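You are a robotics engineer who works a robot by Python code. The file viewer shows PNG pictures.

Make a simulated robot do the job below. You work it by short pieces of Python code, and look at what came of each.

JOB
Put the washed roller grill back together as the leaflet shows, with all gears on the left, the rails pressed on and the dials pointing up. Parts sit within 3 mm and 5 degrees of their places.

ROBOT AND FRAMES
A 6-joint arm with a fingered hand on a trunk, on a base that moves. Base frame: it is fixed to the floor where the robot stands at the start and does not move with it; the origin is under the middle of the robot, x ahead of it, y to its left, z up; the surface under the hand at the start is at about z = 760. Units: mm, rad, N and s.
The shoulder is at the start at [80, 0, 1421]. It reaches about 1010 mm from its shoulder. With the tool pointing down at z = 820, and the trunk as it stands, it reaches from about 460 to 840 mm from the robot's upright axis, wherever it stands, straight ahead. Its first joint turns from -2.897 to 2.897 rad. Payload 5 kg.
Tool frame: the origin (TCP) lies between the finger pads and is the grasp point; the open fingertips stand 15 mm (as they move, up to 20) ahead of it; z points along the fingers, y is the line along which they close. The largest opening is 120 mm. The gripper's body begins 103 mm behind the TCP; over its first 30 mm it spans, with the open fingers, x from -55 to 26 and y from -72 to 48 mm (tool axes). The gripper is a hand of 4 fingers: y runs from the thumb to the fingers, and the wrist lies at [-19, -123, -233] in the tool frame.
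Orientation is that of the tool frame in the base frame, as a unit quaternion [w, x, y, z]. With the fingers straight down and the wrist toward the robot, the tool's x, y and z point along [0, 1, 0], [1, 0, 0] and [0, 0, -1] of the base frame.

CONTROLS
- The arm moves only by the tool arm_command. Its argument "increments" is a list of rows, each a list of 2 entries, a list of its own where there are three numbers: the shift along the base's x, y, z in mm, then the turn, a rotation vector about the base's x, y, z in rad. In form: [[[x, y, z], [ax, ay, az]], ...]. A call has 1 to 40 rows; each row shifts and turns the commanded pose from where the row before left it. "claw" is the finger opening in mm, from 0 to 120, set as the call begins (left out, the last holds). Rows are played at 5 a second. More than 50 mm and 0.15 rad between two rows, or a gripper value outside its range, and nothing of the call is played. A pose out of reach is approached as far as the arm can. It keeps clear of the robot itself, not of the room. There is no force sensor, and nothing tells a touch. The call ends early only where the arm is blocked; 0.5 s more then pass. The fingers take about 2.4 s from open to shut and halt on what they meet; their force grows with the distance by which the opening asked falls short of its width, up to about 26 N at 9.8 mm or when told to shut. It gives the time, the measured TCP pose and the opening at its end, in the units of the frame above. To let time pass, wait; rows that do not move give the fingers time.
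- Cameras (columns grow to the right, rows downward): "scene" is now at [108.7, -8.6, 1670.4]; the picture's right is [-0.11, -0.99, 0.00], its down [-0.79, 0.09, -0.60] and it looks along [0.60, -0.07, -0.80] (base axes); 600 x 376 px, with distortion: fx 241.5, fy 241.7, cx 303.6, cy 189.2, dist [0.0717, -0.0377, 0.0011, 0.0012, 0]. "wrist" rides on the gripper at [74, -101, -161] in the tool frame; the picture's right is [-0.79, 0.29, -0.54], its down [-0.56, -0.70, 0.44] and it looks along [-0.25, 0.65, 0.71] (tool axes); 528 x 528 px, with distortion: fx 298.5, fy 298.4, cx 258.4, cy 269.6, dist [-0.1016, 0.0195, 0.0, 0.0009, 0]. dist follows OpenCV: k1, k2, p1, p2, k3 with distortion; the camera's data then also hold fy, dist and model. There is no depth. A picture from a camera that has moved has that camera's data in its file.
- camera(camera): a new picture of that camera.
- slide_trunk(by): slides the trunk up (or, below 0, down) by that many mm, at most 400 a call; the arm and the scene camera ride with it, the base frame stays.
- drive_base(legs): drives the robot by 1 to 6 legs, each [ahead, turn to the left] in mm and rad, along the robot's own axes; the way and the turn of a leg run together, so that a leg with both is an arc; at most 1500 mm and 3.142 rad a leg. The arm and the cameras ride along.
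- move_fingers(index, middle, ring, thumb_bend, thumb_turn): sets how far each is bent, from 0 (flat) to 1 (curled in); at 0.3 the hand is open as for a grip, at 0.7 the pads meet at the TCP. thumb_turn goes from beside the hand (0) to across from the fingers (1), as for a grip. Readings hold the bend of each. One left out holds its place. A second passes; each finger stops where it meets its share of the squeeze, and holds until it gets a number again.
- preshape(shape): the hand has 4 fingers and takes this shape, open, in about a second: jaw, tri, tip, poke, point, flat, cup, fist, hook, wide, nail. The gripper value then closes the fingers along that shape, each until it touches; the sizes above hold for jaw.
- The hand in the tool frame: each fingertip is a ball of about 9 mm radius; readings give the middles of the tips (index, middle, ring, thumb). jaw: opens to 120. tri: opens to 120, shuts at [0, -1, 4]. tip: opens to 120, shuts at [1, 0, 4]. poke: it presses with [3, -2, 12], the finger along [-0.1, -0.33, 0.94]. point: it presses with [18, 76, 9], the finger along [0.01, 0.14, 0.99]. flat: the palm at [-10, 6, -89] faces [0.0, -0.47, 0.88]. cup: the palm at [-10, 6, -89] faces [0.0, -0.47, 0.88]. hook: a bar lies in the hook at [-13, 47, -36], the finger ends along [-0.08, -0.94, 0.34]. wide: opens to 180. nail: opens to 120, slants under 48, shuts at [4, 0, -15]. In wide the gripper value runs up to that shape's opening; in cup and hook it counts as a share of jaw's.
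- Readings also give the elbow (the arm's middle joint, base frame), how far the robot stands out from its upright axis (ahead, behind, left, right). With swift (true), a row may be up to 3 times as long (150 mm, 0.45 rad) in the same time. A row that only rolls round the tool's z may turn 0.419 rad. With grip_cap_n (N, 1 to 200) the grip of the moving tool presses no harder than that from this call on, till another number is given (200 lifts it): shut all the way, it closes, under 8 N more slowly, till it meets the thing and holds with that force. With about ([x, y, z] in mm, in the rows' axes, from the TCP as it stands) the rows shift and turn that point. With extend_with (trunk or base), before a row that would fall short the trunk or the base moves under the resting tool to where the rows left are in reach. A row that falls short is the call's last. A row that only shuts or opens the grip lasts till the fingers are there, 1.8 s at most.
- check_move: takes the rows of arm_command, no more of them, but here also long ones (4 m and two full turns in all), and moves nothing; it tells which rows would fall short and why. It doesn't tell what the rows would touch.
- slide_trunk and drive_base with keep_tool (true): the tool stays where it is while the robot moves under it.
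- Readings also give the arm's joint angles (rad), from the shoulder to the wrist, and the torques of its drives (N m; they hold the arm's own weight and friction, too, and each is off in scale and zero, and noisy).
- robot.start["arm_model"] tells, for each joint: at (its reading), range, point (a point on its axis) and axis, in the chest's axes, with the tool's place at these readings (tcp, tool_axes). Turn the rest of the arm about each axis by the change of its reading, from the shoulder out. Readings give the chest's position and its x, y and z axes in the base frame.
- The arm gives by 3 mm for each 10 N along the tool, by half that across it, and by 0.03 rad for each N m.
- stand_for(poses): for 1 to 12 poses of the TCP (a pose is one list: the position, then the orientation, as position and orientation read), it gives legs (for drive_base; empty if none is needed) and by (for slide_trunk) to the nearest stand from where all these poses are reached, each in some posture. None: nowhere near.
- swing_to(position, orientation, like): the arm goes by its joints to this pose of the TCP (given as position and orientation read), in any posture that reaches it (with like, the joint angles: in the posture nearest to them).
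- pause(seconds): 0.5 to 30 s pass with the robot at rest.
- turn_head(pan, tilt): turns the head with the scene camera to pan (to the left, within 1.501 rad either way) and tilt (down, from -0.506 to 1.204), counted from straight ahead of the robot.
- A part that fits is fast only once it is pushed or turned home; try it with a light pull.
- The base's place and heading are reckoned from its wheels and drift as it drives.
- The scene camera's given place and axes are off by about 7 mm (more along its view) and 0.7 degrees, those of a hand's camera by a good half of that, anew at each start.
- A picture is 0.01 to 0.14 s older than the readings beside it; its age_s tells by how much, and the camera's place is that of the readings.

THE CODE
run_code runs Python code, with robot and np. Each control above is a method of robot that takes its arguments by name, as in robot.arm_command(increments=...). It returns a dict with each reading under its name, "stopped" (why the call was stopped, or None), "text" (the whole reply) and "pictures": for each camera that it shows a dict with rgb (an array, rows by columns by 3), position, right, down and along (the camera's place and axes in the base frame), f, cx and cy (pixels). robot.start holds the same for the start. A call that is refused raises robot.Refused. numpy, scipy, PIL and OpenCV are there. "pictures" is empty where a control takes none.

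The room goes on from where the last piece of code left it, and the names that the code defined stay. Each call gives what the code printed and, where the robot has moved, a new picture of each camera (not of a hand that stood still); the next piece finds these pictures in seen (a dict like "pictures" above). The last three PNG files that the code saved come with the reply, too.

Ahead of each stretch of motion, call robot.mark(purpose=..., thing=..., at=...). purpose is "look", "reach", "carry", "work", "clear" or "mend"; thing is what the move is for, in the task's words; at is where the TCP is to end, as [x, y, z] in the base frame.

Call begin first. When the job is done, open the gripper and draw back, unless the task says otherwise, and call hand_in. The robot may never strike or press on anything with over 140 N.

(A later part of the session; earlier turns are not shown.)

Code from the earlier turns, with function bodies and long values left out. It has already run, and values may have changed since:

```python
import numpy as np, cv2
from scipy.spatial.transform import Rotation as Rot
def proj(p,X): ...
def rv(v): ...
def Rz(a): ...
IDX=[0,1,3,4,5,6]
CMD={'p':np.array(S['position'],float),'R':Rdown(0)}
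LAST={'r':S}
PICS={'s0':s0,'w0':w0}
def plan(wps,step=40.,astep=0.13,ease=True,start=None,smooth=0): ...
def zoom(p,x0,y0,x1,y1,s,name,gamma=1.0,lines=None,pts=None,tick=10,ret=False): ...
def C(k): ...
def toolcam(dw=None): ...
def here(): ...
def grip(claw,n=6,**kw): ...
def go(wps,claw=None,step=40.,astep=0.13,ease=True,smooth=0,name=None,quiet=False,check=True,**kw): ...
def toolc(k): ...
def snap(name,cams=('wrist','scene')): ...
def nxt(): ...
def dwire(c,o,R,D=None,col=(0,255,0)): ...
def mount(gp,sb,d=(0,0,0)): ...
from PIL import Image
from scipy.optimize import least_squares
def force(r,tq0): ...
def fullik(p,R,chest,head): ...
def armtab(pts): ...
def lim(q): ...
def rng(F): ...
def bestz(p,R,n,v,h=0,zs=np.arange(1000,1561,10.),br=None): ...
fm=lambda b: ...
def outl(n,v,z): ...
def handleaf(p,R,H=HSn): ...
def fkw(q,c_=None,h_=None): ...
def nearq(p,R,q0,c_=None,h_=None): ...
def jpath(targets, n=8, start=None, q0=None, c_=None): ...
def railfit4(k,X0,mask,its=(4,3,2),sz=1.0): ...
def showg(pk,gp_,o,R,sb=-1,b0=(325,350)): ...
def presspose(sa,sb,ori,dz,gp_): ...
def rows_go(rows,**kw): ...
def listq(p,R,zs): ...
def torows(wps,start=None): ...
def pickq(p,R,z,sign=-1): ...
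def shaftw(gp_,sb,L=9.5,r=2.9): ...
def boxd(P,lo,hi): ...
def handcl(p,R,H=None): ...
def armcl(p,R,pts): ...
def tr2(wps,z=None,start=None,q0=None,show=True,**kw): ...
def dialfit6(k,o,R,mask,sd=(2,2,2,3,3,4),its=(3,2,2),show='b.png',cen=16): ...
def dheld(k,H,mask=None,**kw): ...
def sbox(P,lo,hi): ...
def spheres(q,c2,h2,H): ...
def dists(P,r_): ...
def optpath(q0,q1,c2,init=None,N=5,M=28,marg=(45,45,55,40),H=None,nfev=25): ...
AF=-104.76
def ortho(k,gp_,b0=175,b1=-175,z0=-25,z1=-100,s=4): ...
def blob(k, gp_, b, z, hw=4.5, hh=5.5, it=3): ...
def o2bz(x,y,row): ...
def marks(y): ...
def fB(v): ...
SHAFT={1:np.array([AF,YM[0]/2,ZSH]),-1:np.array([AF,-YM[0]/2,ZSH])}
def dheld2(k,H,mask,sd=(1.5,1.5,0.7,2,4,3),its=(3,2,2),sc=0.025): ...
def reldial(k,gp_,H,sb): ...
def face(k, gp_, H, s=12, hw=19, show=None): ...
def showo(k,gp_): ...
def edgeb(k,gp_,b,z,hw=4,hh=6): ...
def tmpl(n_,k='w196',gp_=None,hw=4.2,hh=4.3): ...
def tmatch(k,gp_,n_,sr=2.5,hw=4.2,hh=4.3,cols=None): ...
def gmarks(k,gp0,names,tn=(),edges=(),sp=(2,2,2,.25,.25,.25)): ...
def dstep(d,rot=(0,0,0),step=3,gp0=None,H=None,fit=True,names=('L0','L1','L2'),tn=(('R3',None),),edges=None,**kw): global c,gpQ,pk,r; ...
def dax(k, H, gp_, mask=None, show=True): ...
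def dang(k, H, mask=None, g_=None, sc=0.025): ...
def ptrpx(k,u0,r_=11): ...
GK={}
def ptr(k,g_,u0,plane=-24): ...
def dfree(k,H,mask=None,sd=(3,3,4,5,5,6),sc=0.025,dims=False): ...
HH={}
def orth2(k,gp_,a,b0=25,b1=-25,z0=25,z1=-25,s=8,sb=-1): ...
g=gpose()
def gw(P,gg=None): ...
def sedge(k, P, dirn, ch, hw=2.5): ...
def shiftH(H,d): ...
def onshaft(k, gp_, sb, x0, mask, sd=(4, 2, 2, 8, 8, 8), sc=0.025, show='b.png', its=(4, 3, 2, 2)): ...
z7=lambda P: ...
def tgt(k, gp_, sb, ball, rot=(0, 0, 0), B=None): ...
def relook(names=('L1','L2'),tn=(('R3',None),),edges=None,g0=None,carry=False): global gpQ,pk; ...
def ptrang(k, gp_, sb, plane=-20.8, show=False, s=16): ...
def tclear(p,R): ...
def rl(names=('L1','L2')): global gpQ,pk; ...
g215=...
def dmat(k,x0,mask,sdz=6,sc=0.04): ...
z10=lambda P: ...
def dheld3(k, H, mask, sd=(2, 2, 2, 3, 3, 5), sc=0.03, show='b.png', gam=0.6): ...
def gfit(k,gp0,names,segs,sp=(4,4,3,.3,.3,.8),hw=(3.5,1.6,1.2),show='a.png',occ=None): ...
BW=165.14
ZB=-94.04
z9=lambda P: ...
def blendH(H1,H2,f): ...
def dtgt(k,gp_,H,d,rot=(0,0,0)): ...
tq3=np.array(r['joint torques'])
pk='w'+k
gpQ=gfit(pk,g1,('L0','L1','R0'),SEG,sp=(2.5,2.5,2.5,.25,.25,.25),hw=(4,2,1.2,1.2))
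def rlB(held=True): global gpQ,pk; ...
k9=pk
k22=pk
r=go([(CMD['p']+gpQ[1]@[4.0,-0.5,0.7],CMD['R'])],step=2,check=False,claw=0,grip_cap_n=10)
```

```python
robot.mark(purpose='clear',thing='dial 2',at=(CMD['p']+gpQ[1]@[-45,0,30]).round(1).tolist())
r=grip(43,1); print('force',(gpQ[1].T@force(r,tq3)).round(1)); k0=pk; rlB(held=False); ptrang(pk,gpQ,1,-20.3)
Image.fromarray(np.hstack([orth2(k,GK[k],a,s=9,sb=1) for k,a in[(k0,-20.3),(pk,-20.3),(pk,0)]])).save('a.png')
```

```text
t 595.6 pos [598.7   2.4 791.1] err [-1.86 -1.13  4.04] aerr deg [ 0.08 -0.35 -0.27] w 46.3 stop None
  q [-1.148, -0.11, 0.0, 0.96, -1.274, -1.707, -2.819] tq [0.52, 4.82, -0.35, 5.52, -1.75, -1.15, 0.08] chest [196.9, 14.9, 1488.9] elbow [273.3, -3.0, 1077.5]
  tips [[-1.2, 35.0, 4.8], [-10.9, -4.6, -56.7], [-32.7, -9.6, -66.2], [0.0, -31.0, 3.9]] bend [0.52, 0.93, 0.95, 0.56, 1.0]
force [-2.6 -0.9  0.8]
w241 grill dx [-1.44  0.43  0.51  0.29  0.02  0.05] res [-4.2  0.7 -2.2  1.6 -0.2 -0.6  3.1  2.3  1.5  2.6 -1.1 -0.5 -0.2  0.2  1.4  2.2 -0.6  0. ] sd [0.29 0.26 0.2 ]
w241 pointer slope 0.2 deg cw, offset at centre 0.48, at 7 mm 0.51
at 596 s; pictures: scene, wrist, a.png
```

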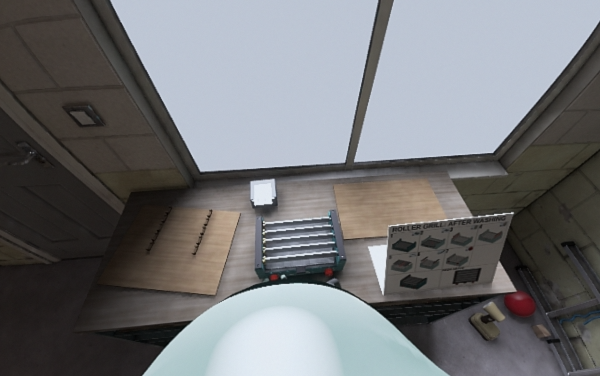

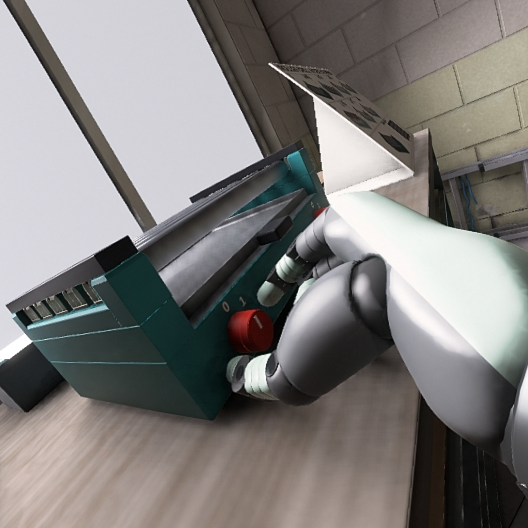

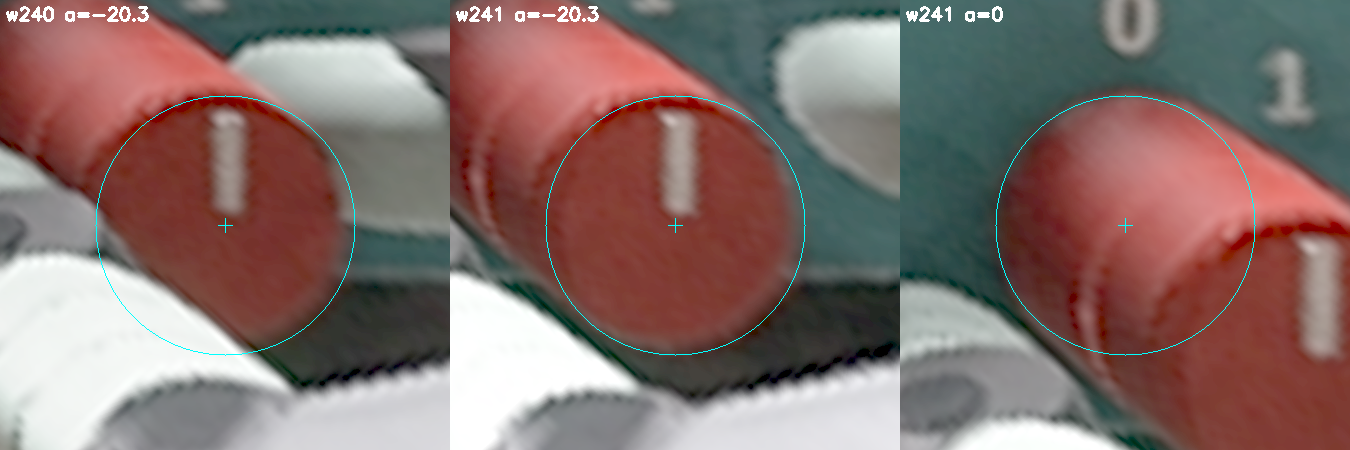

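```python
c_,h_=here(); tc=toolcam(); Rg=gpQ[1]; pt,Rt=toolc(pk); q0=np.array(LAST['r']['joint angles'])
def viewfrom(p,R):
    c=dict(C(pk)); D=R@Rt.T; c['position']=p+D@(c['position']-pt)
    for n_ in('right','down','along'): c[n_]=D@c[n_]
    return c
for d,rot in[((-70,0,40),(0,0,0)),((-70,0,40),(0,0,-10)),((-80,30,50),(0,0,-12)),((-80,30,70),(0,8,-12)),((-70,40,60),(0,5,-15)),((-85,0,60),(0,10,-12)),((-75,-30,60),(0,10,-12)),((-80,-60,70),(0,12,-10))]:
    dR=rv(Rg@np.radians(rot)); p,R=pt+Rg@np.array(d,float),dR@Rt; S=fullik(p,R,c_,h_)
    if not S: print(d,rot,'no'); continue
    q,pts=min(S,key=lambda x:np.abs(x[0]-q0).sum()); c=viewfrom(p,R)
    print(d,rot,q[IDX].round(2),'lim %.2f'%lim(q),handcl(p,R).round(0),'dials px',proj(c,gpQ[0]+np.array([SHAFT[s]+[-20,0,0] for s in(1,-1)])@Rg.T).round(0).tolist(),'cam',(Rg.T@(c['position']-gpQ[0])).round(0))
```

```text
(-70, 0, 40) (0, 0, 0) [-1.47 -0.24  1.23 -1.09 -2.   -2.86] lim 0.01 [ 60.  55. 345.] dials px [[219.0, 370.0], [298.0, 257.0]] cam [-324.  240.   70.]
(-70, 0, 40) (0, 0, -10) [-1.37 -0.14  1.15 -1.04 -2.06 -2.83] lim -0.05 [ 60.  55. 356.] dials px [[213.0, 380.0], [273.0, 267.0]] cam [-299.  261.   70.]
(-80, 30, 50) (0, 0, -12) [-1.41 -0.07  1.12 -1.   -2.14 -2.83] lim -0.13 [ 71.  65. 389.] dials px [[221.0, 367.0], [270.0, 268.0]] cam [-303.  294.   80.]
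(-80, 30, 70) (0, 8, -12) [-1.39 -0.15  1.36 -1.01 -2.16 -3.06] lim -0.15 [ 71.  83. 390.] dials px [[218.0, 374.0], [267.0, 272.0]] cam [-288.  293.  115.]
(-70, 40, 60) (0, 5, -15) [-1.35 -0.06  1.21 -1.   -2.15 -2.97] lim -0.14 [ 62.  73. 400.] dials px [[228.0, 365.0], [267.0, 268.0]] cam [-276.  308.   99.]
(-85, 0, 60) (0, 10, -12) [-1.38 -0.21  1.41 -0.98 -2.14 -3.06] lim -0.13 [ 76.  72. 360.] dials px [[194.0, 389.0], [255.0, 275.0]] cam [-289.  262.  108.]
(-75, -30, 60) (0, 10, -12) [-1.31 -0.28  1.46 -1.02 -2.08 -3.09] lim -0.09 [ 56.  72. 329.] dials px [[189.0, 418.0], [256.0, 284.0]] cam [-279.  232.  108.]
(-80, -60, 70) (0, 12, -10) [-1.31 -0.38  1.59 -1.02 -2.05 -3.14] lim -0.14 [ 51.  82. 301.] dials px [[168.0, 453.0], [251.0, 299.0]] cam [-285.  199.  122.]
at 596 s; pictures: none, as the robot has not moved
```

```python
qn=nearq(CMD['p'],CMD['R'],q0); PD=gpQ[0]+np.array([SHAFT[s]+[-20,0,0] for s in(1,-1)])@Rg.T
def fr(x):
    q=qn.copy(); q[IDX]=x; p,R=fkw(q,c_,h_); hc=handcl(p,R); u=proj(viewfrom(p,R),PD)
    lm=np.array([q[1]+0.2,q[3]-0.45,q[5]+1.9,q[6]+2.88]); side=(u[1,0]-300)+0.6*(u[1,1]-225)
    return np.r_[np.minimum(lm,0)*300,min(hc[0]-75,0),min(hc[1]-55,0),max(side+8,0)*0.5,max(u[0,1]-440,0)*.3,(x-qn[IDX])*12,(p-CMD['p'])*0.04]
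so=least_squares(fr,qn[IDX]+[-.25,-.05,.1,.1,-.1,.1],diff_step=1e-3); qe=qn.copy(); qe[IDX]=so.x; pe,Re=fkw(qe,c_,h_)
print(qe.round(2),(Rg.T@(pe-CMD['p'])).round(0),np.degrees(Rg.T@Rot.from_matrix(Re@CMD['R'].T).as_rotvec()).round(0),handcl(pe,Re).round(0),proj(viewfrom(pe,Re),PD).round(0))
p1=CMD['p']+Rg@[-24,0,1.5]; W_=[(p1,CMD['R'])]+jpath([(pe,Re)],n=5,start=(p1,CMD['R'])); tr2(W_,step=20,astep=0.1,smooth=1)
```

```text
[-1.4   0.03  0.    1.12 -1.12 -1.82 -2.75] [-28. 159.  60.] [18. -3.  3.] [ 75.  55. 497.] [[315. 234.]
 [340. 145.]]
[571. 150. 788.] [-1.19 -0.1   0.93 -1.24 -1.73 -2.8 ] lim 0.20 dq 0.05 hand [ -1.   8. 342.] arm [125.  47. 369.]
[562. 156. 791.] [-1.24 -0.1   0.95 -1.21 -1.76 -2.79] lim 0.21 dq 0.05 hand [  8.  10. 348.] arm [135.  56. 376.]
[559. 170. 795.] [-1.27 -0.1   0.97 -1.19 -1.78 -2.78] lim 0.21 dq 0.03 hand [ 11.  14. 362.] arm [140.  62. 389.]
[560. 187. 801.] [-1.29 -0.08  0.99 -1.18 -1.78 -2.78] lim 0.22 dq 0.02 hand [ 10.  18. 379.] arm [144.  66. 406.]
[560. 205. 807.] [-1.3  -0.07  1.01 -1.17 -1.79 -2.77] lim 0.22 dq 0.02 hand [ 10.  23. 397.] arm [150.  71. 422.]
[560. 222. 813.] [-1.32 -0.05  1.03 -1.16 -1.79 -2.77] lim 0.22 dq 0.02 hand [ 13.  28. 414.] arm [156.  77. 426.]
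[559. 239. 819.] [-1.33 -0.04  1.05 -1.16 -1.8  -2.77] lim 0.21 dq 0.02 hand [ 15.  33. 430.] arm [165.  83. 430.]
[558. 256. 826.] [-1.35 -0.02  1.06 -1.15 -1.81 -2.76] lim 0.20 dq 0.02 hand [ 28.  39. 447.] arm [174.  91. 434.]
[556. 273. 832.] [-1.37 -0.01  1.08 -1.14 -1.81 -2.76] lim 0.20 dq 0.02 hand [ 44.  44. 464.] arm [184.  99. 438.]
[553. 289. 839.] [-1.38  0.01  1.1  -1.13 -1.82 -2.75] lim 0.19 dq 0.02 hand [ 58.  49. 479.] arm [193. 107. 442.]
[551. 301. 844.] [-1.39  0.02  1.11 -1.12 -1.82 -2.75] lim 0.19 dq 0.01 hand [ 69.  52. 490.] arm [201. 113. 445.]
[550. 308. 847.] [-1.4   0.03  1.12 -1.12 -1.82 -2.75] lim 0.19 dq 0.01 hand [ 75.  55. 497.] arm [206. 117. 448.]
at 596 s; pictures: none, as the robot has not moved
```

```python
out=[]
for da in(-45,-55,-65):
  for db in(-20,0,20,40):
    for dz in(30,60,90,120):
      for ra in(-10,0,10,20):
        for rb in(0,10):
          for rz in(-8,0,8):
            dR=rv(Rg@np.radians([ra,rb,rz])); p,R=CMD['p']+Rg@np.array([da,db,dz],float),dR@CMD['R']; S=fullik(p,R,c_,h_)
            if not S: continue
            q,pts=min(S,key=lambda x:np.abs(x[0]-q0).sum())
            if lim(q)<0.06: continue
            u=proj(viewfrom(pt+(p-CMD['p']),dR@Rt),PD); hc=handcl(p,R); side=(u[1,0]-262)+0.2*(u[1,1]-270)
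            out.append((round(side),(da,db,dz),(ra,rb,rz),round(lim(q),2),hc.round(0).tolist(),u.round(0).tolist()))
out.sort(key=lambda t:t[0]+0.5*max(50-t[4][0],0))
for o_ in out[:14]: print(o_)
```

```text
(-23, (-65, 40, 30), (20, 10, -8), np.float64(0.09), [55.0, 38.0, 384.0], [[218.0, 314.0], [255.0, 187.0]])
(-19, (-65, 20, 30), (20, 0, -8), np.float64(0.1), [53.0, 34.0, 366.0], [[223.0, 340.0], [256.0, 204.0]])
(-18, (-65, 40, 30), (20, 0, -8), np.float64(0.11), [54.0, 35.0, 386.0], [[228.0, 321.0], [258.0, 196.0]])
(-17, (-55, 40, 30), (20, 10, -8), np.float64(0.09), [45.0, 38.0, 383.0], [[227.0, 313.0], [262.0, 185.0]])
(-13, (-55, 40, 30), (20, 0, -8), np.float64(0.13), [44.0, 30.0, 385.0], [[236.0, 319.0], [264.0, 193.0]])
(-13, (-55, 20, 30), (20, 0, -8), np.float64(0.1), [43.0, 30.0, 365.0], [[232.0, 338.0], [262.0, 201.0]])
(-7, (-65, 20, 30), (10, 10, -8), np.float64(0.06), [54.0, 38.0, 368.0], [[213.0, 338.0], [265.0, 220.0]])
(-5, (-65, 40, 30), (10, 10, -8), np.float64(0.07), [55.0, 38.0, 388.0], [[220.0, 321.0], [268.0, 213.0]])
(-11, (-45, 40, 30), (20, 10, -8), np.float64(0.1), [35.0, 38.0, 383.0], [[237.0, 311.0], [268.0, 183.0]])
(-3, (-65, -20, 30), (10, 0, -8), np.float64(0.07), [50.0, 37.0, 330.0], [[208.0, 386.0], [264.0, 243.0]])
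(-2, (-65, 0, 30), (10, 0, -8), np.float64(0.07), [53.0, 37.0, 349.0], [[216.0, 365.0], [267.0, 235.0]])
(-8, (-45, 20, 30), (20, 0, -8), np.float64(0.11), [34.0, 28.0, 364.0], [[241.0, 336.0], [269.0, 198.0]])
(-8, (-45, 40, 30), (20, 0, -8), np.float64(0.15), [34.0, 28.0, 384.0], [[244.0, 317.0], [270.0, 190.0]])
(-8, (-45, 0, 30), (20, 0, -8), np.float64(0.07), [33.0, 28.0, 344.0], [[236.0, 357.0], [267.0, 207.0]])
at 596 s; pictures: none, as the robot has not moved
```

```python
p0,R0=CMD['p'].copy(),CMD['R'].copy()
W_=[(p0+Rg@[-22,0,2.5],R0),(p0+Rg@[-44,4,16],rv(Rg@np.radians([8,0,-3]))@R0),(p0+Rg@[-66,12,33],rv(Rg@np.radians([17,0,-8]))@R0)]
tr2(W_,step=18,astep=0.08,smooth=1)
robot.mark(purpose='clear',thing='dial 2',at=W_[-1][0].round(1).tolist())
r=go(W_,claw=60,step=18,astep=0.08,smooth=1,check=False); print(r['fingertips'],r['width'])
k=nxt(); snap(k); pk='w'+k
Image.fromarray(showo(pk,gpQ)).save('a.png'); Image.fromarray(cv2.resize((255*(C(pk)['rgb']/255.)**0.7).astype(np.uint8),None,fx=2,fy=2,interpolation=cv2.INTER_CUBIC)).save('b.png')
```

```text
[571. 149. 789.] [-1.19 -0.1   0.94 -1.24 -1.73 -2.8 ] lim 0.20 dq 0.04 hand [ -1.   8. 341.] arm [125.  47. 368.]
[558. 149. 792.] [-1.25 -0.13  0.99 -1.2  -1.77 -2.79] lim 0.18 dq 0.05 hand [ 12.  12. 342.] arm [137.  60. 370.]
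[546. 151. 798.] [-1.29 -0.16  1.08 -1.13 -1.81 -2.77] lim 0.15 dq 0.09 hand [ 24.  16. 346.] arm [148.  75. 375.]
[535. 153. 805.] [-1.32 -0.18  1.17 -1.07 -1.84 -2.74] lim 0.13 dq 0.09 hand [ 35.  22. 350.] arm [156.  90. 381.]
[526. 156. 812.] [-1.35 -0.2   1.24 -1.02 -1.87 -2.72] lim 0.11 dq 0.07 hand [ 44.  29. 354.] arm [163. 103. 388.]
[519. 158. 817.] [-1.36 -0.21  1.3  -0.98 -1.9  -2.69] lim 0.10 dq 0.05 hand [ 50.  35. 357.] arm [167. 112. 394.]
[516. 159. 820.] [-1.37 -0.22  1.32 -0.97 -1.91 -2.68] lim 0.09 dq 0.02 hand [ 54.  39. 359.] arm [171. 117. 393.]
t 597.4 pos [537.   28.1 825.3] err [-1.83 -1.62  5.19] aerr deg [-0.    0.   -0.03] w 59.9 stop None
  q [-1.374, -0.227, 0.0, 1.351, -0.969, -1.925, -2.697] tq [0.94, 2.57, -0.09, 5.7, -1.61, -1.36, -0.02] chest [197.7, 16.4, 1488.5] elbow [256.0, -52.3, 1081.2]
[[-0.3, 39.5, 5.1], [-10.9, -4.6, -56.7], [-32.7, -9.6, -66.2], [0.5, -40.4, 4.1]] 59.9
at 597 s; pictures: scene, wrist, a.png, b.png
```

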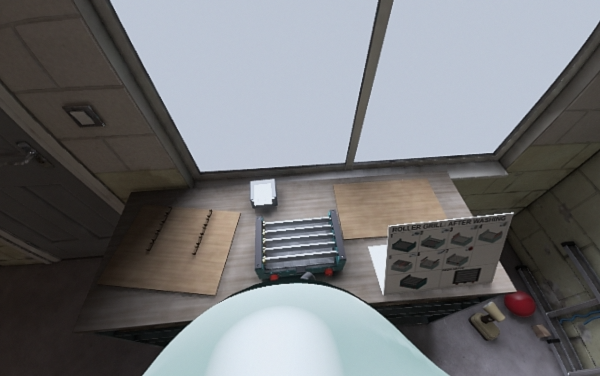

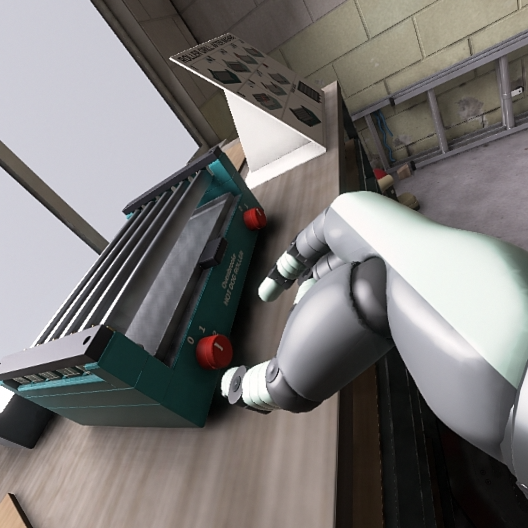

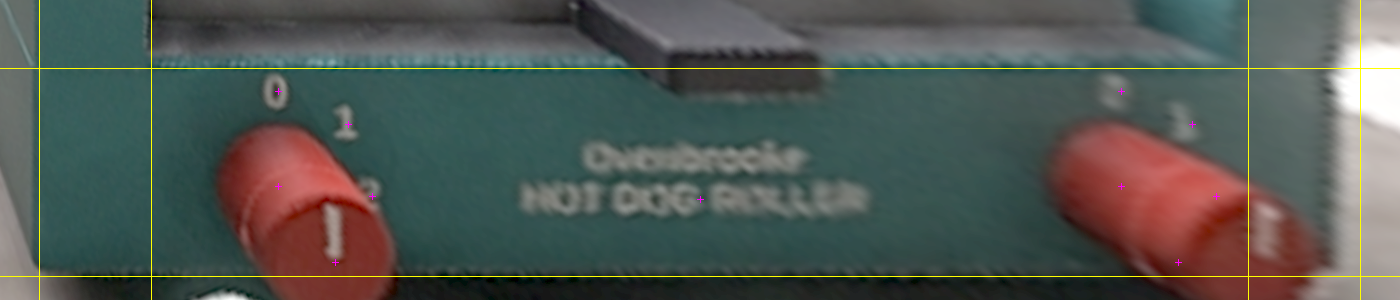

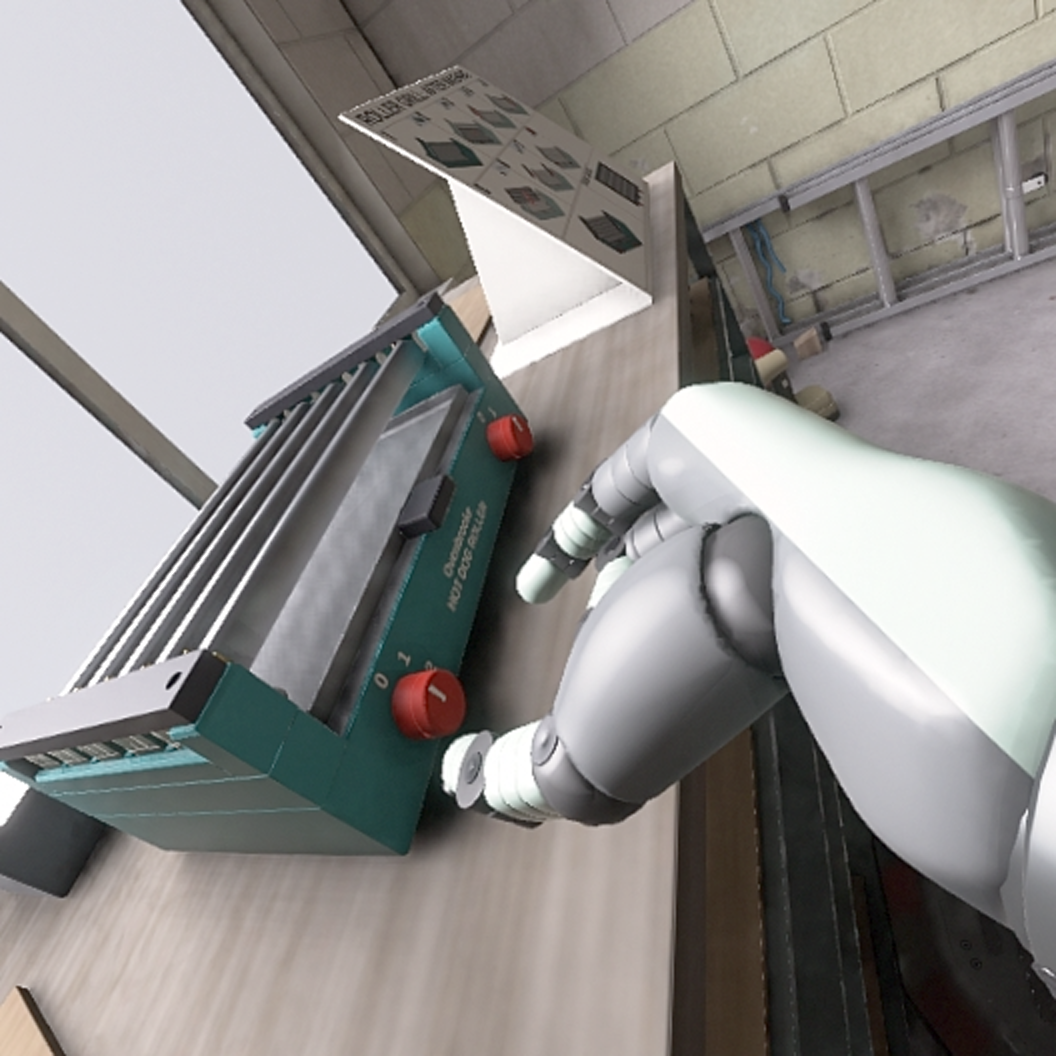

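```python
SEG2=[((AF,BW,-90),(AF,BW,-5)),((AF,160,ZB),(AF,125,ZB)),((AF+5,BW,ZB),(95,BW,ZB)),((AF,-BW,-50),(AF,-BW,-3)),((AF,132,-42.2),(AF,40,-42.2)),((AF,-130,-42.2),(AF,-50,-42.2))]
gpQ=gfit(pk,gpQ,('L0','L1','R0','R1'),SEG2,sp=(3,3,3,.3,.3,.4),hw=(3.5,2,1.2,1.2),show=None); GK[pk]=gpQ
for sb in(-1,1): print('grill vs start',sb,(g[1].T@(gpQ[0]+gpQ[1]@SHAFT[sb]-g[0]-g[1]@SHAFT[sb])).round(1))
ptrang(pk,gpQ,1,-20.3); ptrang(pk,gpQ,-1,-20.3); c=C(pk)
ims=[]
for sb in(1,-1):
    o,Rm=mount(gpQ,sb,(0,0,-0.5)); u=proj(c,(o+Rm[:,2]*10)[None])[0]; hw=28 if sb==1 else 19; s=560/(2*hw)
    ims.append(np.hstack([zoom(c,u[0]-hw,u[1]-hw,u[0]+hw+.1,u[1]+hw+.1,s,'',0.6,lines=L_,ret=True)[:560,:560] for L_ in(dwire(c,o,Rm),None)]))
Image.fromarray(np.vstack(ims)).save('a.png')
zoom(C('s'+pk[1:]),240,195,360,295,10,'b.png',0.8)
zoom(c,0,135,290,440,4,'c.png',0.6)
```

```text
w242 grill dx [ 0.37  0.66  0.16  0.08 -0.04  0.15] res [-1.7  0.4 -1.3  0.1  0.1  0.8 -2.4 -3.2  3.   2.1  0.2  0.2 -0.3 -0.7  1.7  0.6  0.9  0.6 -1.4 -1.3] sd [0.47 0.34 0.42]
grill vs start -1 [ 7.7 -0.9  1.6]
grill vs start 1 [ 2.2 -0.9  1.9]
w242 pointer slope -2.9 deg cw, offset at centre 0.37, at 7 mm 0.02
w242 pointer slope 6.1 deg cw, offset at centre -1.48, at 7 mm -0.73
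at 597 s; pictures: a.png, b.png, c.png
```

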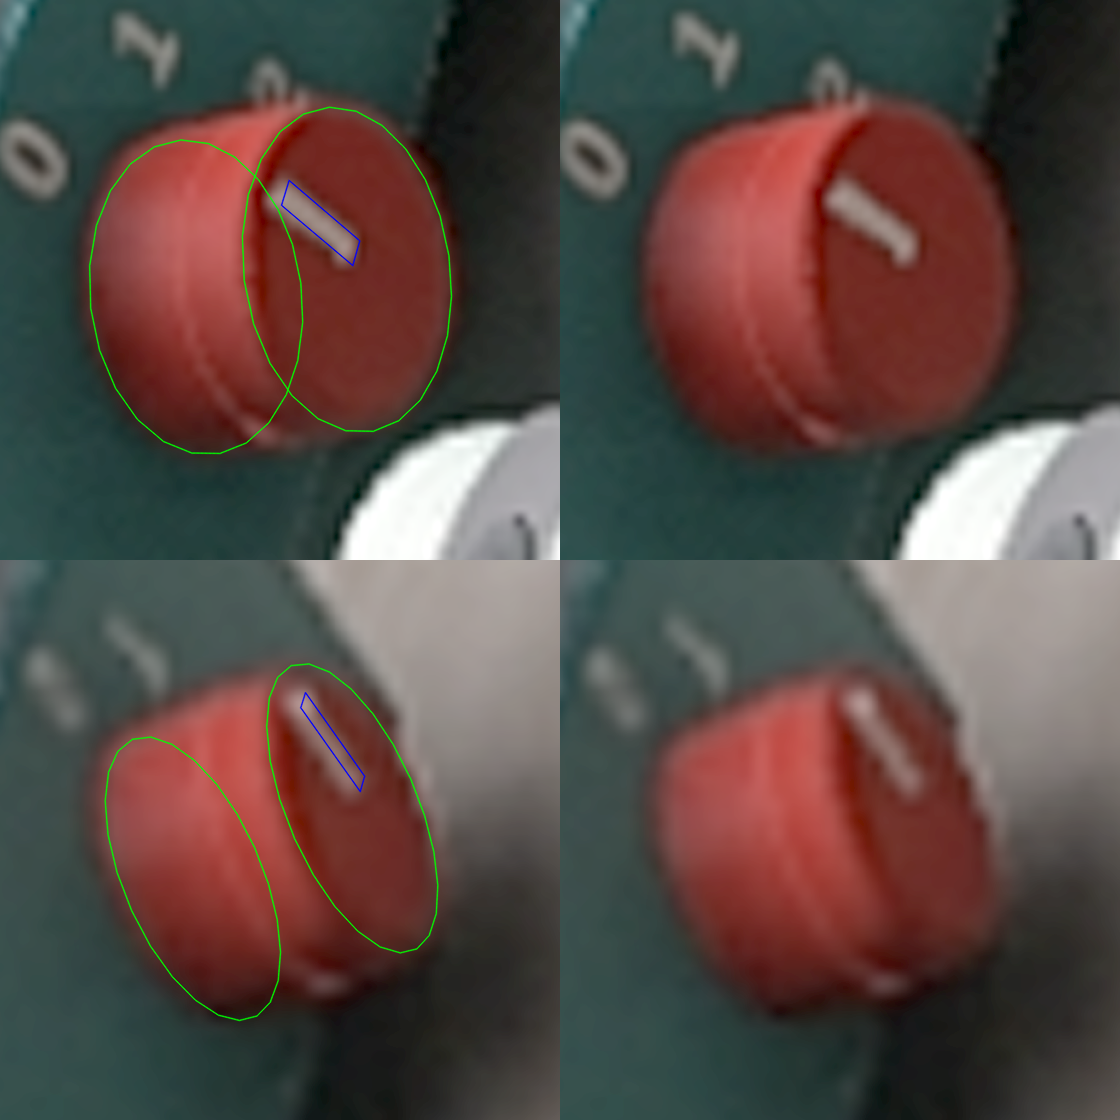

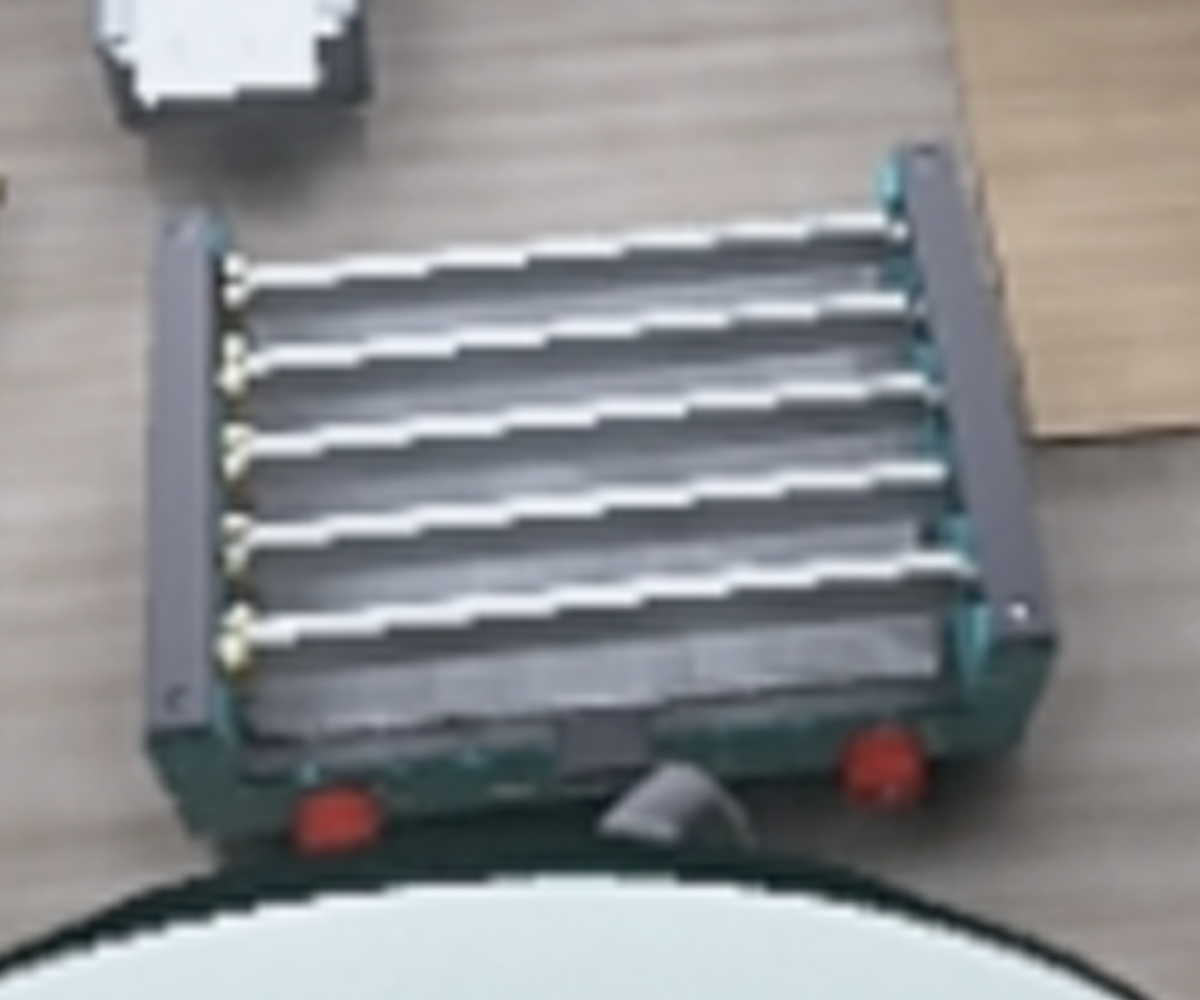

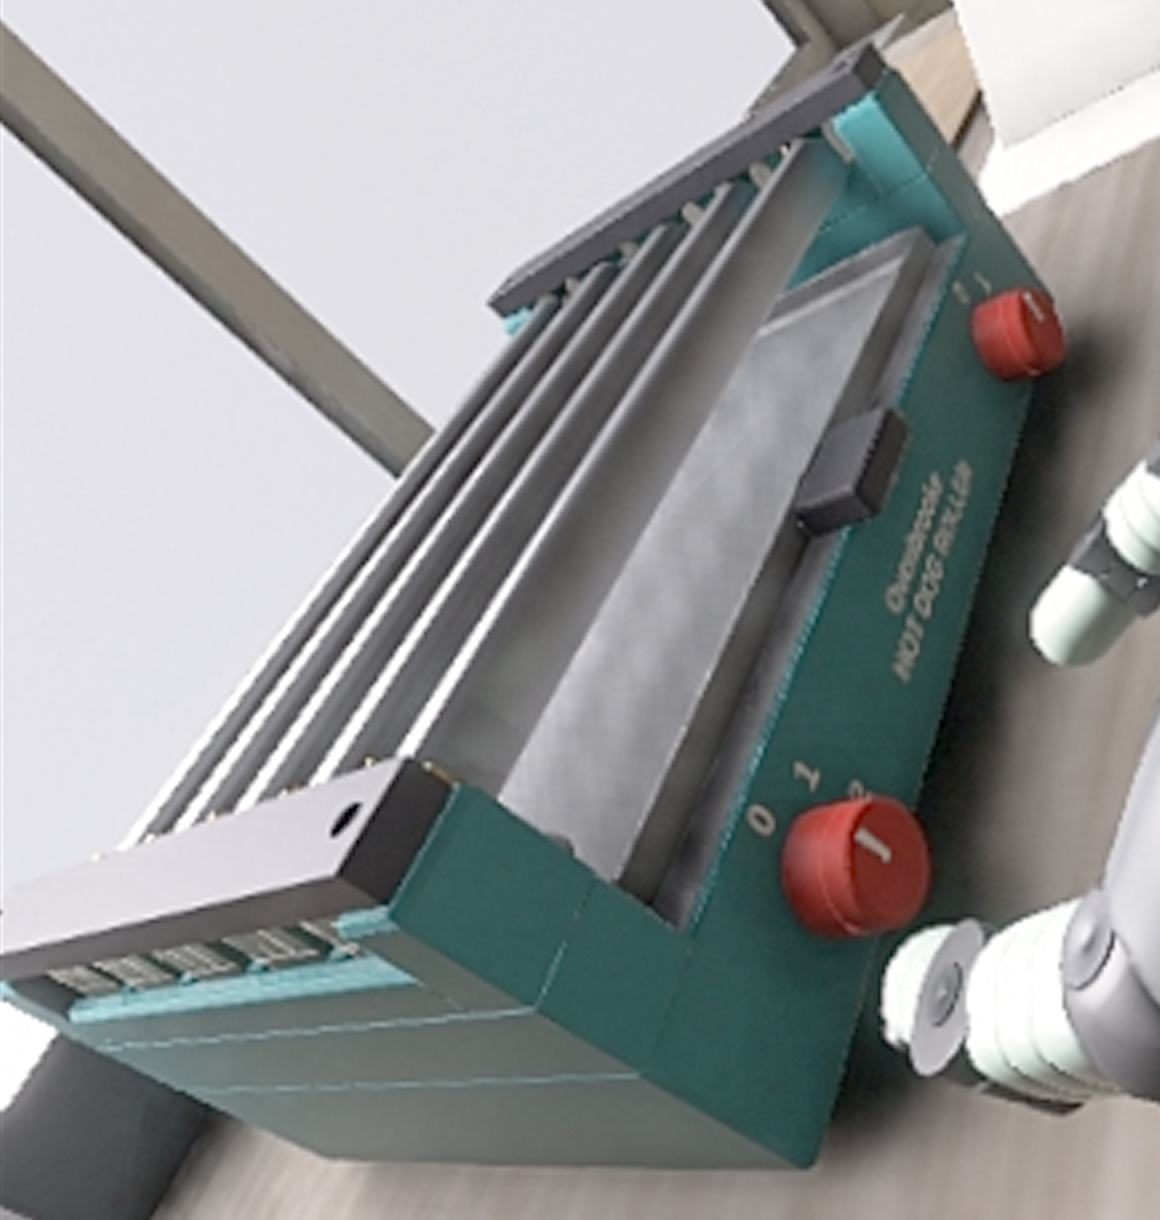

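```python
c_,h_=here(); q0=np.array(LAST['r']['joint angles']); out=[]
for da in(-45,-55,-65):
  for db in(0,30,60):
    for dz in(20,40,70):
      for ra in(0,10):
        for rb in(-10,0):
          for rz in(0,10,20):
            dR=rv(Rg@np.radians([ra,rb,rz])); p,R=CMD['p']+Rg@np.array([da,db,dz],float),dR@CMD['R']; S=fullik(p,R,c_,h_)
            if not S: continue
            q,pts=min(S,key=lambda x:np.abs(x[0]-q0).sum()); hc=handcl(p,R)
            if lim(q)<0.05 or hc[0]<100 or hc[1]<50: continue
            out.append((round(np.linalg.norm([da,db,dz])+2*np.linalg.norm([ra,rb,rz])),(da,db,dz),(ra,rb,rz),round(lim(q),2),hc.round(0).tolist(),q[IDX].round(2).tolist(),p,R))
out.sort(key=lambda t:t[0])
for o_ in out[:6]:
    rows,ps=plan([(o_[6],o_[7])],25,0.1); print(o_[:6],robot.check_move(increments=rows)['text'][:90].split('\n')[0])
```

```text
at 597 s; pictures: none, as the robot has not moved
```

```python
robot.mark(purpose='clear',thing='roller grill',at=(CMD['p']+Rz(h_)@[-100,0,0]).round(1).tolist())
r=robot.drive_base(legs=[[-100,0]]); LAST['r']=r; print(r['stopped'],r['position'],r['width'],r['robot x, y, heading'])
k=nxt(); snap(k); pk='w'+k; c=C(pk)
zoom(c,40,160,300,440,4,'a.png',0.6); zoom(C('s'+k),60,120,540,320,2.8,'b.png',0.8)
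```

```text
None [442.5, 47.6, 824.9] 59.9 [100.7, 37.0, -0.206]
at 599 s; pictures: scene, wrist, a.png, b.png
```

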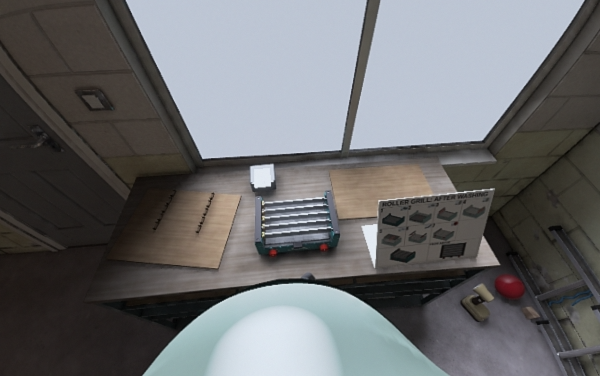

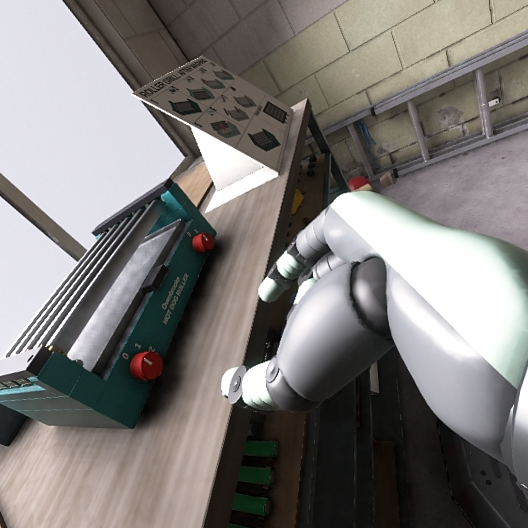

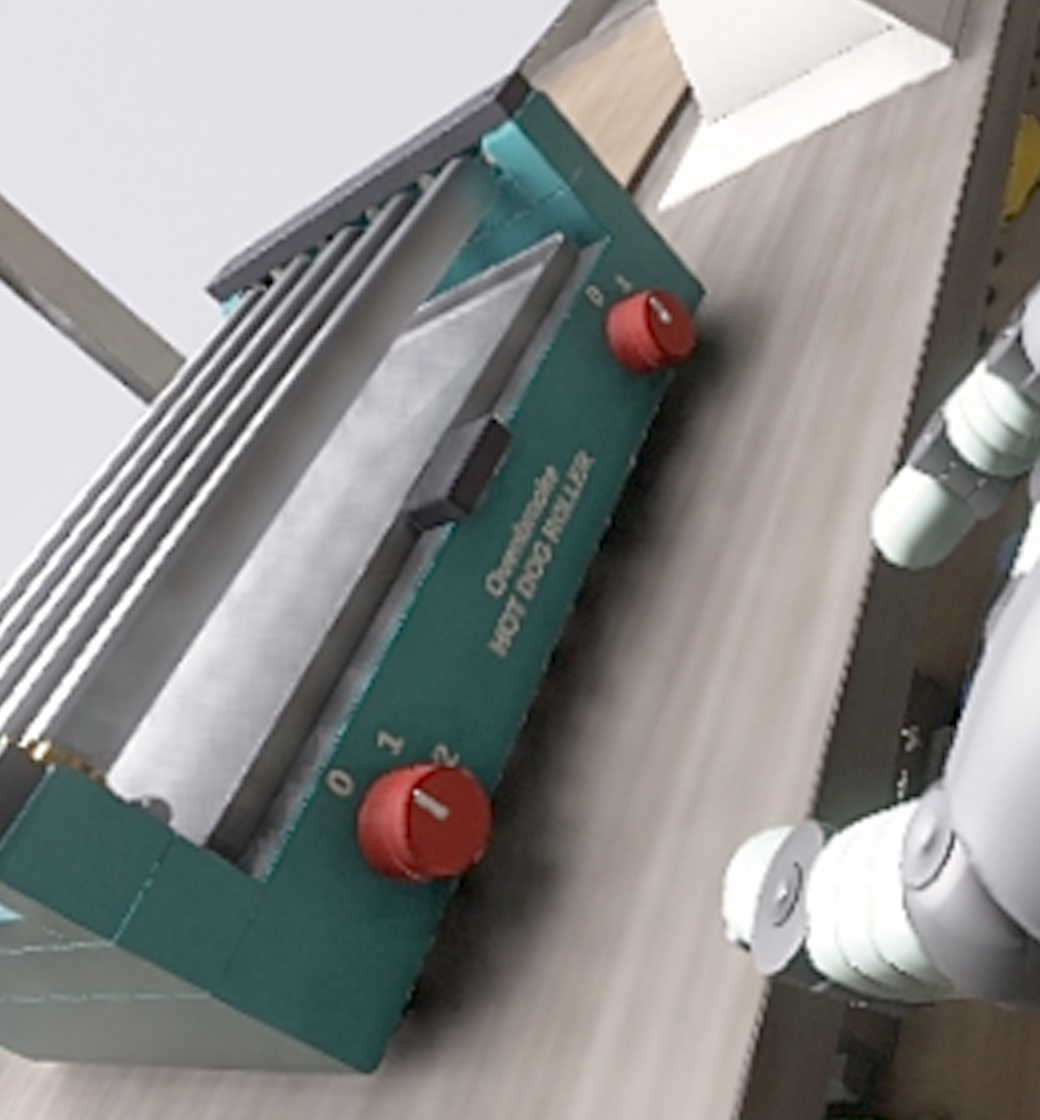

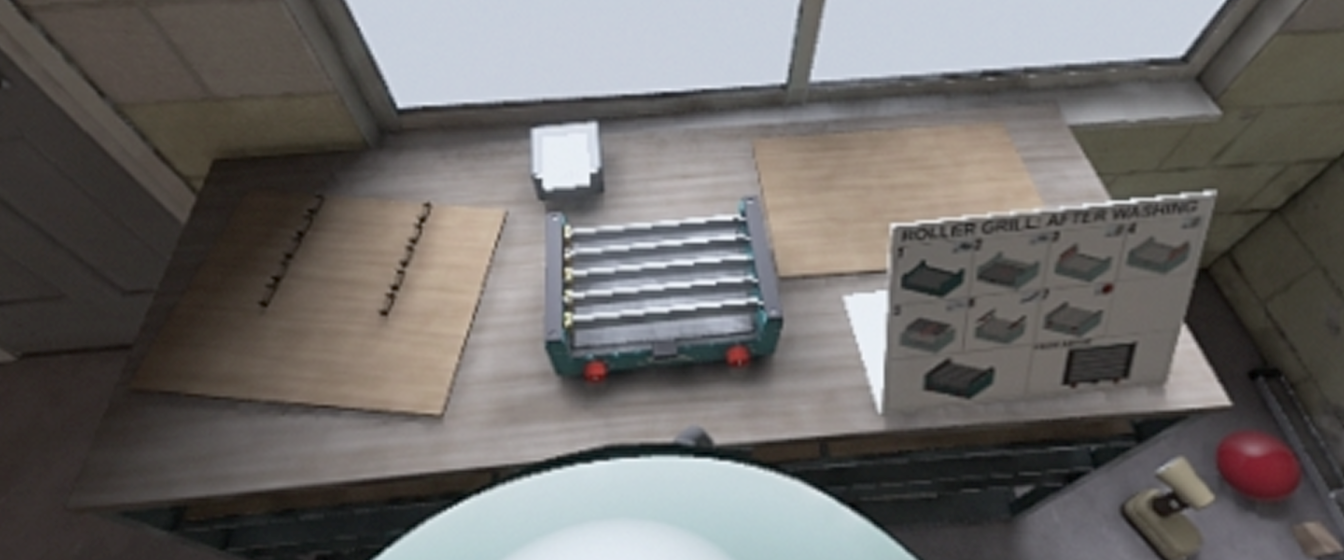

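```python
def orthp(k,gp_,a,b0,b1,z0,z1,s=5):
    c=C(k); bb,zz=np.meshgrid(np.arange(b0,b1,-1/s),np.arange(z0,z1,-1/s)); P=gp_[0]+np.c_[np.full(bb.size,a),bb.ravel(),zz.ravel()]@gp_[1].T; u=proj(c,P).astype(np.float32)
    im=cv2.remap(c['rgb'],u[:,0].reshape(bb.shape),u[:,1].reshape(bb.shape),cv2.INTER_CUBIC); im=(255*(im/255.)**0.55).astype(np.uint8).copy()
    for b in(-20,0,20): cv2.line(im,(int((b0-b)*s),0),(int((b0-b)*s),im.shape[0]),(255,255,0),1)
    cv2.putText(im,k,(5,18),0,0.6,(255,255,255),2); return im
g243=gfit(pk,gpQ,('L0','L1','R0','R1'),SEG2,sp=(5,5,3,.3,.3,.6),hw=(4.5,2.5,1.2,1.2),show=None); ptrang(pk,g243,1,-20.3); ptrang(pk,g243,-1,-20.3)
Image.fromarray(np.vstack([orthp(k,gg,AF-12,130,-130,-15,-50) for k,gg in[('w215',g215),('w228',GK['w228']),('w242',GK['w242']),(pk,g243)]])).save('a.png')
Image.fromarray(np.hstack([orth2(pk,g243,-20.3,s=10,sb=sb) for sb in(1,-1)])).save('b.png')
```

```text
w243 grill dx [ 0.24 -0.91 -1.    0.02  0.03  0.03] res [-0.4  0.6  0.3  0.5 -0.1  0.3 -1.3 -1.2  2.3  1.8 -0.6 -1.1 -0.4 -1.3  1.   0.5  0.2 -0.  -1.3 -0.9] sd [0.76 0.35 0.44]
w243 pointer slope 1.3 deg cw, offset at centre -0.28, at 7 mm -0.12
w243 pointer slope 9.8 deg cw, offset at centre -2.23, at 7 mm -1.02
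at 599 s; pictures: a.png, b.png
```

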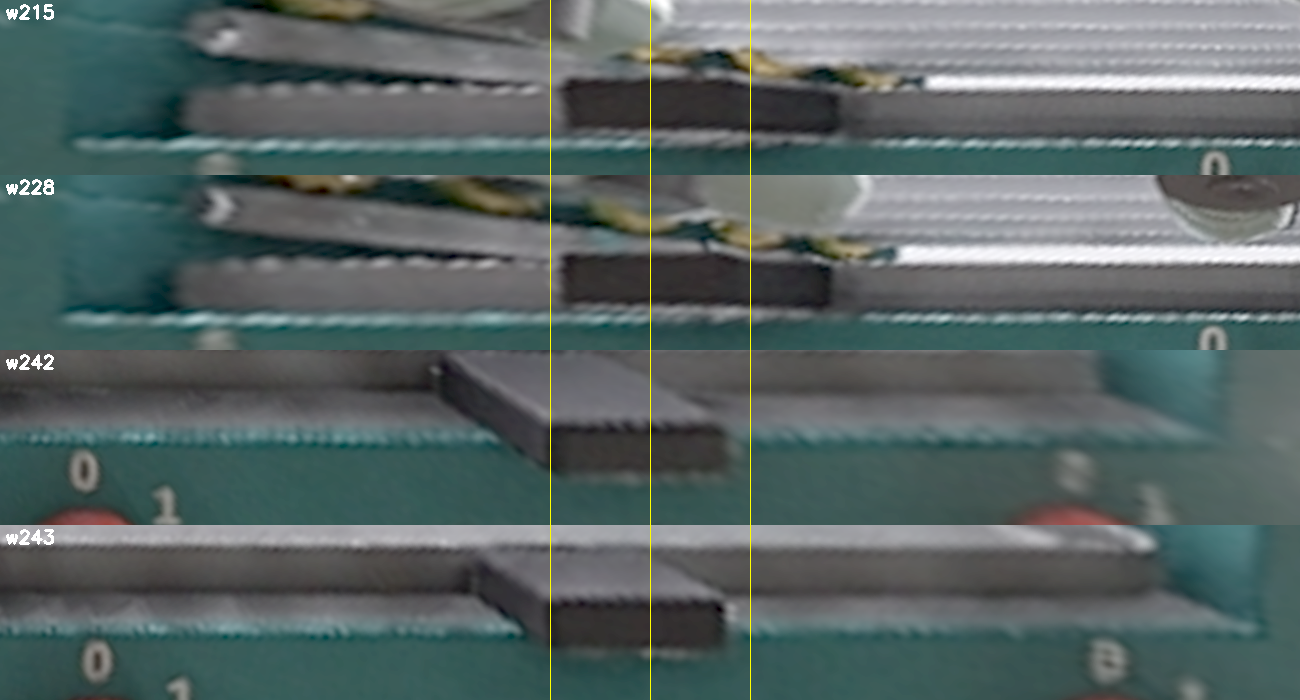

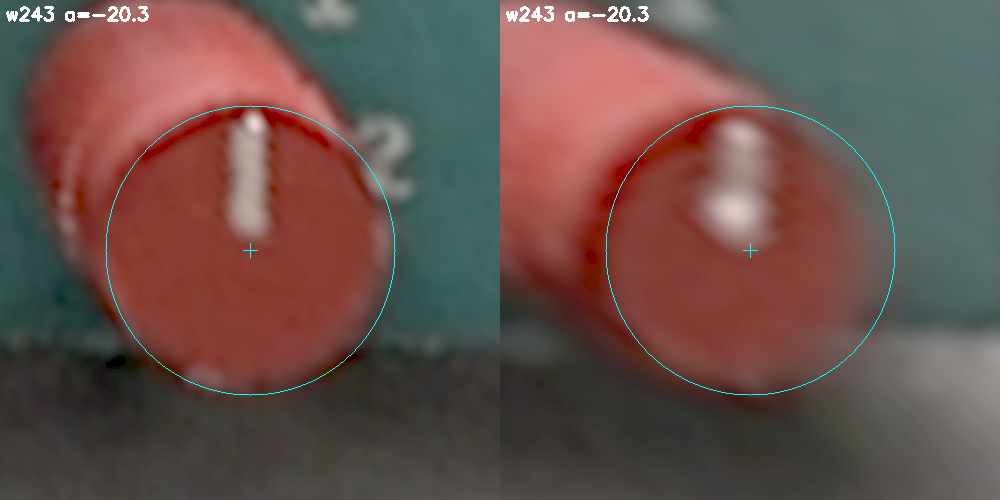

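```python
ks=[pk]
for i in range(5):
    k=nxt(); snap(k,cams=('wrist',)); ks.append('w'+k)
c=C(pk); u=proj(c,(g243[0]+g243[1]@(SHAFT[-1]+[-20,0,0]))[None])[0]; x,y=int(u[0]),int(u[1]); print(u)
nn=[cv2.resize((255*(PICS[k]['rgb'][y-14:y+14,x-16:x+12]/255.)**.7).astype(np.uint8),None,fx=15,fy=15,interpolation=cv2.INTER_NEAREST) for k in ks[:5]]
c2_=C('w242'); u2=proj(c2_,(GK['w242'][0]+GK['w242'][1]@(SHAFT[-1]+[-20,0,0]))[None])[0]; x2,y2=int(u2[0]),int(u2[1])
nn.append(cv2.resize((255*(c2_['rgb'][y2-14:y2+14,x2-16:x2+12]/255.)**.7).astype(np.uint8),None,fx=15,fy=15,interpolation=cv2.INTER_NEAREST))
Image.fromarray(np.vstack([np.hstack(nn[:3]),np.hstack(nn[3:])])).save('a.png')
for k in ks: ptrang(k,g243,-1,-19.7)
```

```text
[207.78 240.13]
w243 pointer slope 9.9 deg cw, offset at centre -1.45, at 7 mm -0.24
w244 pointer slope 10.0 deg cw, offset at centre -1.46, at 7 mm -0.22
w245 pointer slope 10.2 deg cw, offset at centre -1.46, at 7 mm -0.20
w246 pointer slope 10.2 deg cw, offset at centre -1.47, at 7 mm -0.21
w247 pointer slope 10.2 deg cw, offset at centre -1.48, at 7 mm -0.22
w248 pointer slope 9.7 deg cw, offset at centre -1.42, at 7 mm -0.22
at 599 s; pictures: a.png
```

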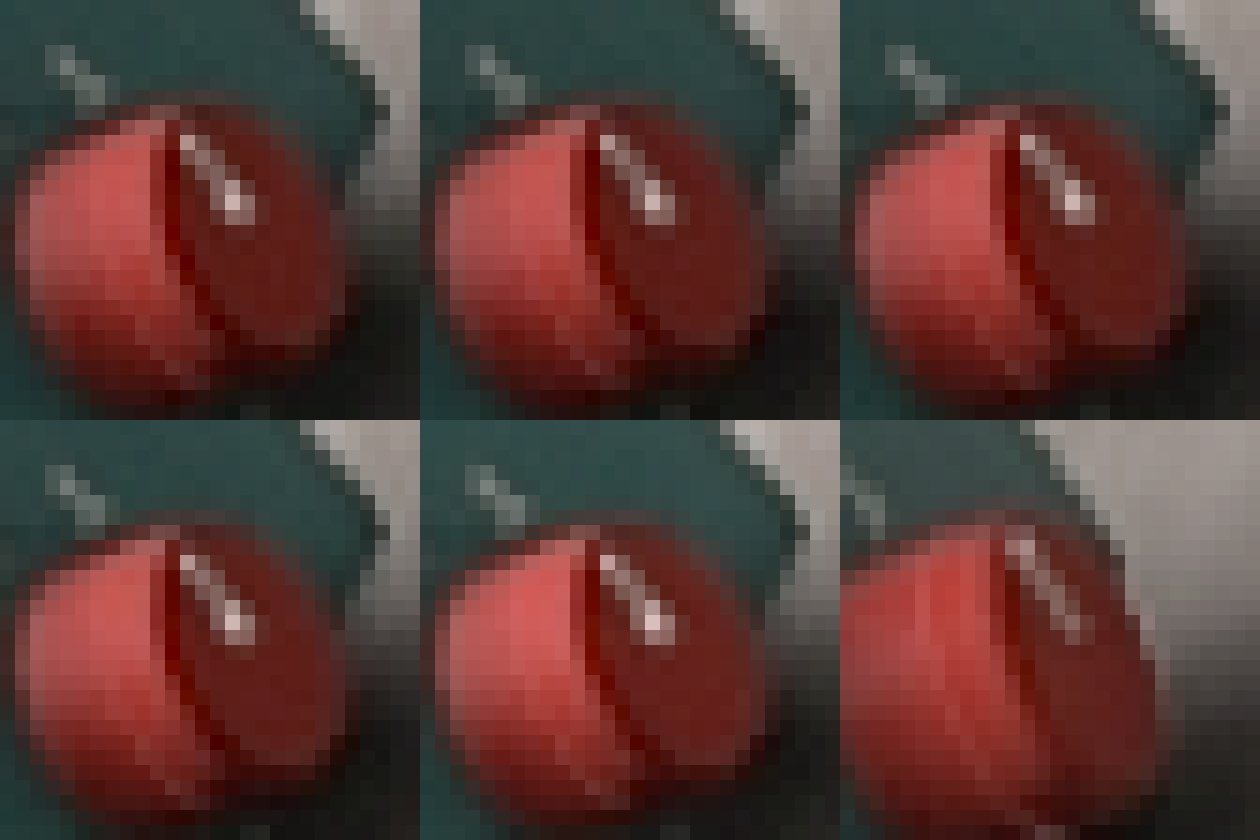

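```python
def avg(ks): return np.mean([PICS[k]['rgb'].astype(float)/PICS[k]['rgb'][200:420,100:230].mean()*90 for k in ks],0)
A0=avg(ks)
r=robot.pause(seconds=15); LAST['r']=r; print(r['time'],r['position'])
ks2=[]
for i in range(6):
    k=nxt(); snap(k,cams=('wrist',)); ks2.append('w'+k)
A1=avg(ks2); ims=[]
for sb in(1,-1):
    u=proj(c,(g243[0]+g243[1]@(SHAFT[sb]+[-15,0,0]))[None])[0]; x,y=int(u[0]),int(u[1]); sl=np.s_[y-20:y+20,x-22:x+18]
    ims.append(np.hstack([cv2.resize(np.clip(I,0,255).astype(np.uint8),None,fx=11,fy=11,interpolation=cv2.INTER_NEAREST) for I in(255*(A0[sl]/255)**.7,255*(A1[sl]/255)**.7,128+4*(A1-A0)[sl])]))
    ptrang(ks2[0],g243,sb,-19.7)
Image.fromarray(np.vstack(ims)).save('a.png')
```

```text
614.0 [442.2, 48.6, 823.4]
w249 pointer slope 0.7 deg cw, offset at centre -1.29, at 7 mm -1.21
w249 pointer slope -0.7 deg cw, offset at centre -3.26, at 7 mm -3.34
at 614 s; pictures: scene, wrist, a.png
```

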